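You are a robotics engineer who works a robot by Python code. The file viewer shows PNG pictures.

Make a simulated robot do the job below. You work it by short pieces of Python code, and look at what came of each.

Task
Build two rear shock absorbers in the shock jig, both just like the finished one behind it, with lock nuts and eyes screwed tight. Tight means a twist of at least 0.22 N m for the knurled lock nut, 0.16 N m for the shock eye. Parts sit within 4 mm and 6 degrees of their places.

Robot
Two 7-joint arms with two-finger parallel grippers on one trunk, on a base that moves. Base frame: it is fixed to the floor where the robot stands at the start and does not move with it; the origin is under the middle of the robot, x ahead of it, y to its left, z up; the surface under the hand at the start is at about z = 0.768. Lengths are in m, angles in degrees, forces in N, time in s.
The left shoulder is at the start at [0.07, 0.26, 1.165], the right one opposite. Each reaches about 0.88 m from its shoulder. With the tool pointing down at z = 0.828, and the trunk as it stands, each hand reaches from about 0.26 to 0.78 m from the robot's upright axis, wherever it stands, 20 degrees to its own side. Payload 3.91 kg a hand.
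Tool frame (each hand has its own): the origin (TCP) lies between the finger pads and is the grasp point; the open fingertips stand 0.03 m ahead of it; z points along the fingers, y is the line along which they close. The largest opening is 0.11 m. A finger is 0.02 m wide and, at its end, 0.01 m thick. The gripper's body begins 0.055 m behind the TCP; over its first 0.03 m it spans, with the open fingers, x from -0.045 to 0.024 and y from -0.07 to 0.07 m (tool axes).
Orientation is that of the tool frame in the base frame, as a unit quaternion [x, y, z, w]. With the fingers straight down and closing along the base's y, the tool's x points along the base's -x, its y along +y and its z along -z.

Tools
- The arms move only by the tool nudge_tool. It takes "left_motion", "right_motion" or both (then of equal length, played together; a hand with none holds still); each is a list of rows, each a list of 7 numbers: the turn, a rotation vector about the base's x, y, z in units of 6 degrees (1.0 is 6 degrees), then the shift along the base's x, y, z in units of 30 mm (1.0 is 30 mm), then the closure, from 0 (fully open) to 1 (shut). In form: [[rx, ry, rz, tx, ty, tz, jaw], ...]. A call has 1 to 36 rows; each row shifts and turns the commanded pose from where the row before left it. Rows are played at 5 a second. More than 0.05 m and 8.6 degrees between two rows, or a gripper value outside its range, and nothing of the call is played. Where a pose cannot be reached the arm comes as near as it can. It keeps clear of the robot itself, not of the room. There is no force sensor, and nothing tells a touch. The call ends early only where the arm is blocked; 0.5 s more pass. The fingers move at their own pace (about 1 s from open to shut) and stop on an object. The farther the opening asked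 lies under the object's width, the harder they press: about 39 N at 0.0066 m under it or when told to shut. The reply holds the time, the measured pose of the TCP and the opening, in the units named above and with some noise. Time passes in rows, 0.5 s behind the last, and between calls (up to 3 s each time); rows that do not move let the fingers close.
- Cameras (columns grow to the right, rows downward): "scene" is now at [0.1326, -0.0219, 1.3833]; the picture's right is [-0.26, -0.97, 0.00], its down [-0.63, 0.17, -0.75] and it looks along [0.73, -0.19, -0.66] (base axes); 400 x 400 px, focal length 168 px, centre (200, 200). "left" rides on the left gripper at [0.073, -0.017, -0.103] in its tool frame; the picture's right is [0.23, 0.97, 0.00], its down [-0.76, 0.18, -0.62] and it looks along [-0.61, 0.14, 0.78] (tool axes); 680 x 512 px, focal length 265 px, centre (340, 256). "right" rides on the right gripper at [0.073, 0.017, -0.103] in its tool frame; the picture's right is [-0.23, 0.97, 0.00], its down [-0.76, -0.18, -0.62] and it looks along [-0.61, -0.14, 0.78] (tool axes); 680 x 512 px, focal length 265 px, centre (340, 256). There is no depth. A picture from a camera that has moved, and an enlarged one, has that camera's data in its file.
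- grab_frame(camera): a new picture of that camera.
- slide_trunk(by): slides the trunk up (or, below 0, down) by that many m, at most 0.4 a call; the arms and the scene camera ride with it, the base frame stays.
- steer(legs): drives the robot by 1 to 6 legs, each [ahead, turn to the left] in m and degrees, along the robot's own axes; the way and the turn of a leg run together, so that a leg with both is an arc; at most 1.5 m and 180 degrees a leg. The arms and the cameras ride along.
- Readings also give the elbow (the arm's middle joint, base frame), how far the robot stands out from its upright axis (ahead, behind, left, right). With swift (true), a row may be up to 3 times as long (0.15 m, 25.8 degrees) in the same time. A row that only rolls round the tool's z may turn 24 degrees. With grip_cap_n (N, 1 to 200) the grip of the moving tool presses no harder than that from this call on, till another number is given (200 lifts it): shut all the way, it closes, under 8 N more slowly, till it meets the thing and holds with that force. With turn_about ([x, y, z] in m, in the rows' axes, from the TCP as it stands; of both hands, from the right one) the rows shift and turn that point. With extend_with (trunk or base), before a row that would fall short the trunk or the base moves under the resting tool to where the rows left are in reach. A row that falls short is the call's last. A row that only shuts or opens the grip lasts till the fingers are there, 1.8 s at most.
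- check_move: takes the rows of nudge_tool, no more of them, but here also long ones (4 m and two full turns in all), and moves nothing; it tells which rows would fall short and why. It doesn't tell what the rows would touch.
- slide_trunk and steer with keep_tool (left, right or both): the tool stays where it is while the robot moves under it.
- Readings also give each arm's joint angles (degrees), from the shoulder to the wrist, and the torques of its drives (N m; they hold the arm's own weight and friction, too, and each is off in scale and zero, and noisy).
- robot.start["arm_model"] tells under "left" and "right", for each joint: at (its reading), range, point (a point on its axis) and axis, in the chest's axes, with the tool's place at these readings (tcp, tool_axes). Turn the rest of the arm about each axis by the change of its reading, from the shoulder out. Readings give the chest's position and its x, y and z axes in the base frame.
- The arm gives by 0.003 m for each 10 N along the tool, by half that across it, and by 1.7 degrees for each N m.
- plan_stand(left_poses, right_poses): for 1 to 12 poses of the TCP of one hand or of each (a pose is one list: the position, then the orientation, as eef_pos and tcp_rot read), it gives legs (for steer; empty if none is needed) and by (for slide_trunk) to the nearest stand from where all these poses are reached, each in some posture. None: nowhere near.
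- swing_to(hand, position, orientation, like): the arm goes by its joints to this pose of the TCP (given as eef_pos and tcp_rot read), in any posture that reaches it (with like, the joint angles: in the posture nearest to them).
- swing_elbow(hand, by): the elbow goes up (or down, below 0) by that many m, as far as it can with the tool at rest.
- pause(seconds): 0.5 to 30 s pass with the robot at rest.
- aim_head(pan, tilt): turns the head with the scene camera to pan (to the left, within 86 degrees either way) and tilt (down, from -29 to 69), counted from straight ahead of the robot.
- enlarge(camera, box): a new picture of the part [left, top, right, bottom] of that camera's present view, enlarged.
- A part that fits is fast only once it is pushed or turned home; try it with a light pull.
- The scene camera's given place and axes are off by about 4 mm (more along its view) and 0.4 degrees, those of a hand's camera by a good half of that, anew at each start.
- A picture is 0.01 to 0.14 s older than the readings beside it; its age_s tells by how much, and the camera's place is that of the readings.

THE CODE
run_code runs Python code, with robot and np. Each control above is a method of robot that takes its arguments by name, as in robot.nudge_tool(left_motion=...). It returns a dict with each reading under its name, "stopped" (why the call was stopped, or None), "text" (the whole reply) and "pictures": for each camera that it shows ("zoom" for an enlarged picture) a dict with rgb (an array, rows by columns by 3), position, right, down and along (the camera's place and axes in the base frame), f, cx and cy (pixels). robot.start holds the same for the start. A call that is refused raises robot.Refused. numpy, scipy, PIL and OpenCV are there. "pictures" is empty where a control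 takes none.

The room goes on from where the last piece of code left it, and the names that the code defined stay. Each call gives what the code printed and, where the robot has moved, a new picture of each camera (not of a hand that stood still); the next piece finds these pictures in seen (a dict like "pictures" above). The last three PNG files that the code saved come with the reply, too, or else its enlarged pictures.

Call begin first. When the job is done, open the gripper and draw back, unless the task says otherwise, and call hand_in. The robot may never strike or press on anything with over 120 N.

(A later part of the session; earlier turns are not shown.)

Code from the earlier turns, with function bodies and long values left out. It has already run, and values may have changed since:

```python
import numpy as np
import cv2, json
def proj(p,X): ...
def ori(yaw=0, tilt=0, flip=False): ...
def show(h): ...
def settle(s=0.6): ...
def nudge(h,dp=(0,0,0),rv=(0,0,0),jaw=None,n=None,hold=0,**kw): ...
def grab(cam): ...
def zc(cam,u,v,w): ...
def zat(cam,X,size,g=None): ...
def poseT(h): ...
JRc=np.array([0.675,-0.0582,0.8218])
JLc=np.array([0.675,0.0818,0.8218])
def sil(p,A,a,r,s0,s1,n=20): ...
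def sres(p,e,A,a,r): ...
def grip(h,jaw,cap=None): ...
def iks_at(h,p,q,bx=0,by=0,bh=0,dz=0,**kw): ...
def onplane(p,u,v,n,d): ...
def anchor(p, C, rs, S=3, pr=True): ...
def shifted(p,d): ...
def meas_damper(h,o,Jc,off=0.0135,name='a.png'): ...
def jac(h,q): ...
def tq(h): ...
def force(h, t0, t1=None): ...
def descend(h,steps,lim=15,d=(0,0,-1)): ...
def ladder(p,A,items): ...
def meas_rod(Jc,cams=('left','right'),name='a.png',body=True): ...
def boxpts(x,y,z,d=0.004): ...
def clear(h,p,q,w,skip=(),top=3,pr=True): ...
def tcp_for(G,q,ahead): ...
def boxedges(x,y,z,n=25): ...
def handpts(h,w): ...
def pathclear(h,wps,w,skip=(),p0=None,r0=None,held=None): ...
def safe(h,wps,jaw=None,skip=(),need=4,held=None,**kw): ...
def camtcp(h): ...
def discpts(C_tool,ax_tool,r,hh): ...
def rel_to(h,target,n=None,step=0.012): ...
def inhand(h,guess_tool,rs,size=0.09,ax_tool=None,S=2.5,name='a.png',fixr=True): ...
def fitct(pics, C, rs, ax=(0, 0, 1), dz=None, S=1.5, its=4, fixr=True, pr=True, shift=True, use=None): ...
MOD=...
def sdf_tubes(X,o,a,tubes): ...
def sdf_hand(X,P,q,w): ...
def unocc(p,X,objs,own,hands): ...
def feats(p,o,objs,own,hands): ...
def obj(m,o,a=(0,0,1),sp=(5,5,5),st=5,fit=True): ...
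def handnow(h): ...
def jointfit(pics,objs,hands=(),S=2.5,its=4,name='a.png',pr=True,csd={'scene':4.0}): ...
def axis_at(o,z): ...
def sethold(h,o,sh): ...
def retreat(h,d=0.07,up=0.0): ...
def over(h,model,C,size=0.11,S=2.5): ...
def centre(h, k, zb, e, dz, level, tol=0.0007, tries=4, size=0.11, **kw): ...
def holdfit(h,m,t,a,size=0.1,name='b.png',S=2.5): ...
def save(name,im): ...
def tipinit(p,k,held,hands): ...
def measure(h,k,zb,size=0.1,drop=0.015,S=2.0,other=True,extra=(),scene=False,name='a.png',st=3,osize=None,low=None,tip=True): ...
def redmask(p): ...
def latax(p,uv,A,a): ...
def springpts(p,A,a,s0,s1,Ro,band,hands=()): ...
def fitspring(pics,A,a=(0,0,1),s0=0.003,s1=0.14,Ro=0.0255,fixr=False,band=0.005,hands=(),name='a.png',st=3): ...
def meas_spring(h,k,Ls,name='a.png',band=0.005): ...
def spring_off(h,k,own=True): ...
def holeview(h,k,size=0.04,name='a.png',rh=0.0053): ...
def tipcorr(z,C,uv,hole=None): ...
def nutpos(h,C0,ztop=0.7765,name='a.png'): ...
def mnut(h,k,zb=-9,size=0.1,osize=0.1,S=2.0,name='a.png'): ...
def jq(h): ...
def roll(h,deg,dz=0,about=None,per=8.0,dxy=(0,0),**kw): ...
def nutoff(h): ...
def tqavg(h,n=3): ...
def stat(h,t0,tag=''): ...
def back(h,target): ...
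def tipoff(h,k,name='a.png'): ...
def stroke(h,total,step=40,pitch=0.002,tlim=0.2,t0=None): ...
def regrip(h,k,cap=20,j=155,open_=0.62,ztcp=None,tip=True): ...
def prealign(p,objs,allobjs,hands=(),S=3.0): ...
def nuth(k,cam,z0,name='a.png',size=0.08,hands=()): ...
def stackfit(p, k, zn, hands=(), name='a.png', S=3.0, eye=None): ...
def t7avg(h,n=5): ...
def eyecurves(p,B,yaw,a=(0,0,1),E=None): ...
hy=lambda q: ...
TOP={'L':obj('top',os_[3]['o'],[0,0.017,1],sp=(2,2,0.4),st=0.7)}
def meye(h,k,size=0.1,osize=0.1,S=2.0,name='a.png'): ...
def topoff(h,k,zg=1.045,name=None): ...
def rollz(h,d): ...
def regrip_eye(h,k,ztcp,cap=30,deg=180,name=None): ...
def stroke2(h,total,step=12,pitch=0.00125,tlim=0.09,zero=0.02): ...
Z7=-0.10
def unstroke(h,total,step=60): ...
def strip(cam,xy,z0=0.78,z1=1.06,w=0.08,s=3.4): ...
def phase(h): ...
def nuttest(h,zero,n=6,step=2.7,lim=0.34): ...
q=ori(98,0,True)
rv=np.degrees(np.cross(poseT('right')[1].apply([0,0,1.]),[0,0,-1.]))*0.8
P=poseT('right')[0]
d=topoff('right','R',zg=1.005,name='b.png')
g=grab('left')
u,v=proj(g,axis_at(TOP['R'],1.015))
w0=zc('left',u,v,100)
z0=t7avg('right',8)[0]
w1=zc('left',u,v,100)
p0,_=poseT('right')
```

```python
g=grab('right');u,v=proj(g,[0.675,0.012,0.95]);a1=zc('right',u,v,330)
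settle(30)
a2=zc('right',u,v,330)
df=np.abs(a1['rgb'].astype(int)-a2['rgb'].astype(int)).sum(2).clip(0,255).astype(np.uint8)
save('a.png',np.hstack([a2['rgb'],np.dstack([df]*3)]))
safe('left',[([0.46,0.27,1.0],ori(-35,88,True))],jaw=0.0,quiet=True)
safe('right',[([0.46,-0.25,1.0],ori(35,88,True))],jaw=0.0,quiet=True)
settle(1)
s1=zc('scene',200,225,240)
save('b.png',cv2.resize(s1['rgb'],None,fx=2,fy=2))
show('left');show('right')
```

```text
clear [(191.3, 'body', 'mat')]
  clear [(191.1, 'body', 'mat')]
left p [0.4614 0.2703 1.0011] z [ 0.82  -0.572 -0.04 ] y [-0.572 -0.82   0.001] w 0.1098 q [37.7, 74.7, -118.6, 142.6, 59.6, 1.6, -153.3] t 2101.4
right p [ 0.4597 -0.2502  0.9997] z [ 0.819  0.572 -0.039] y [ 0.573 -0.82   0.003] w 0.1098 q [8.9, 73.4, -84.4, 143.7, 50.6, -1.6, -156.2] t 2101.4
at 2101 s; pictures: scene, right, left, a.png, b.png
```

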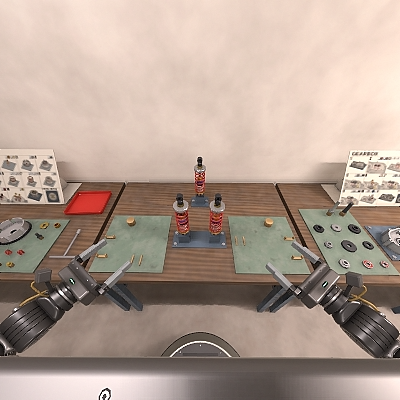

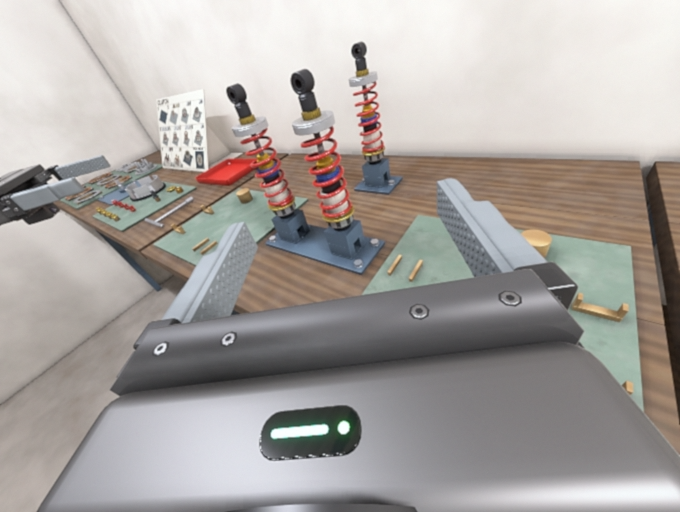

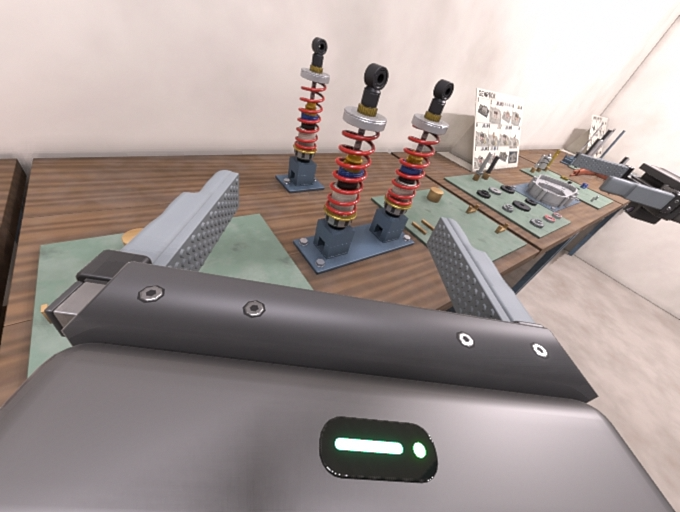

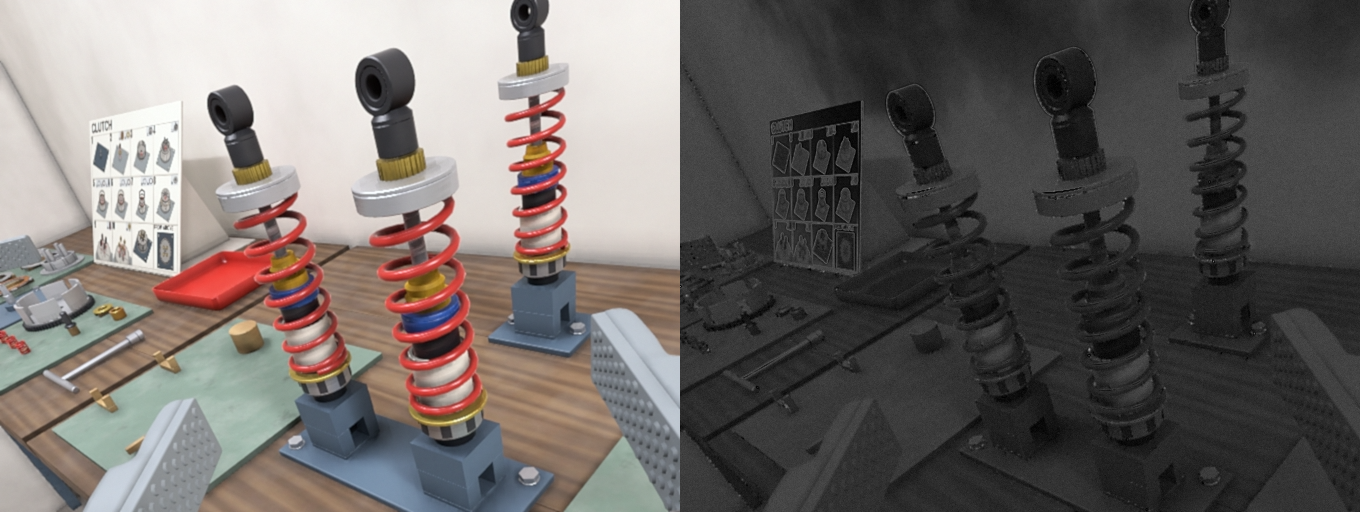

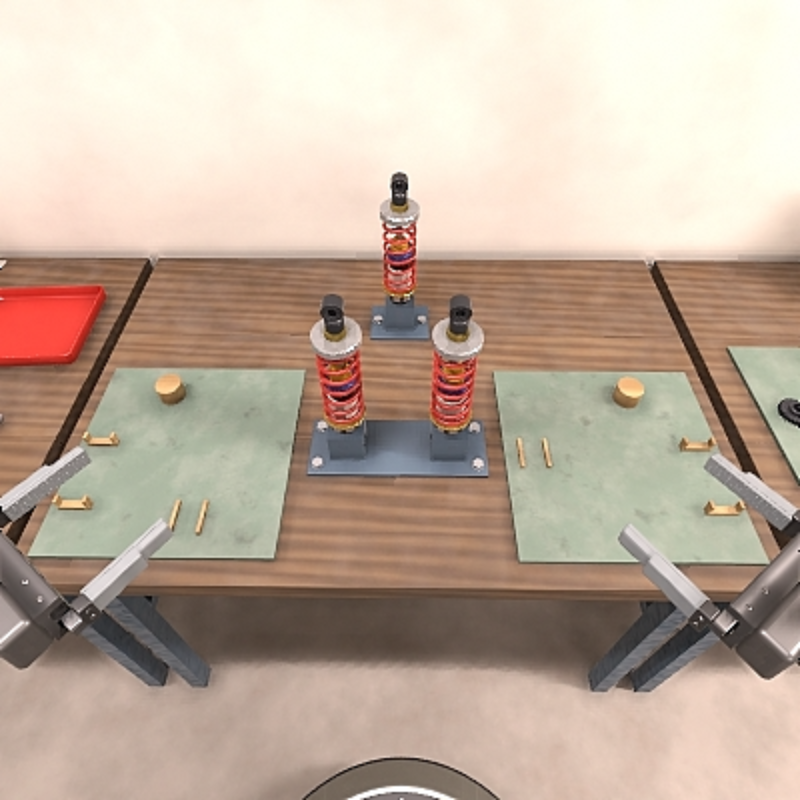

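Request:
hand_in()

```text
Handed in.
```

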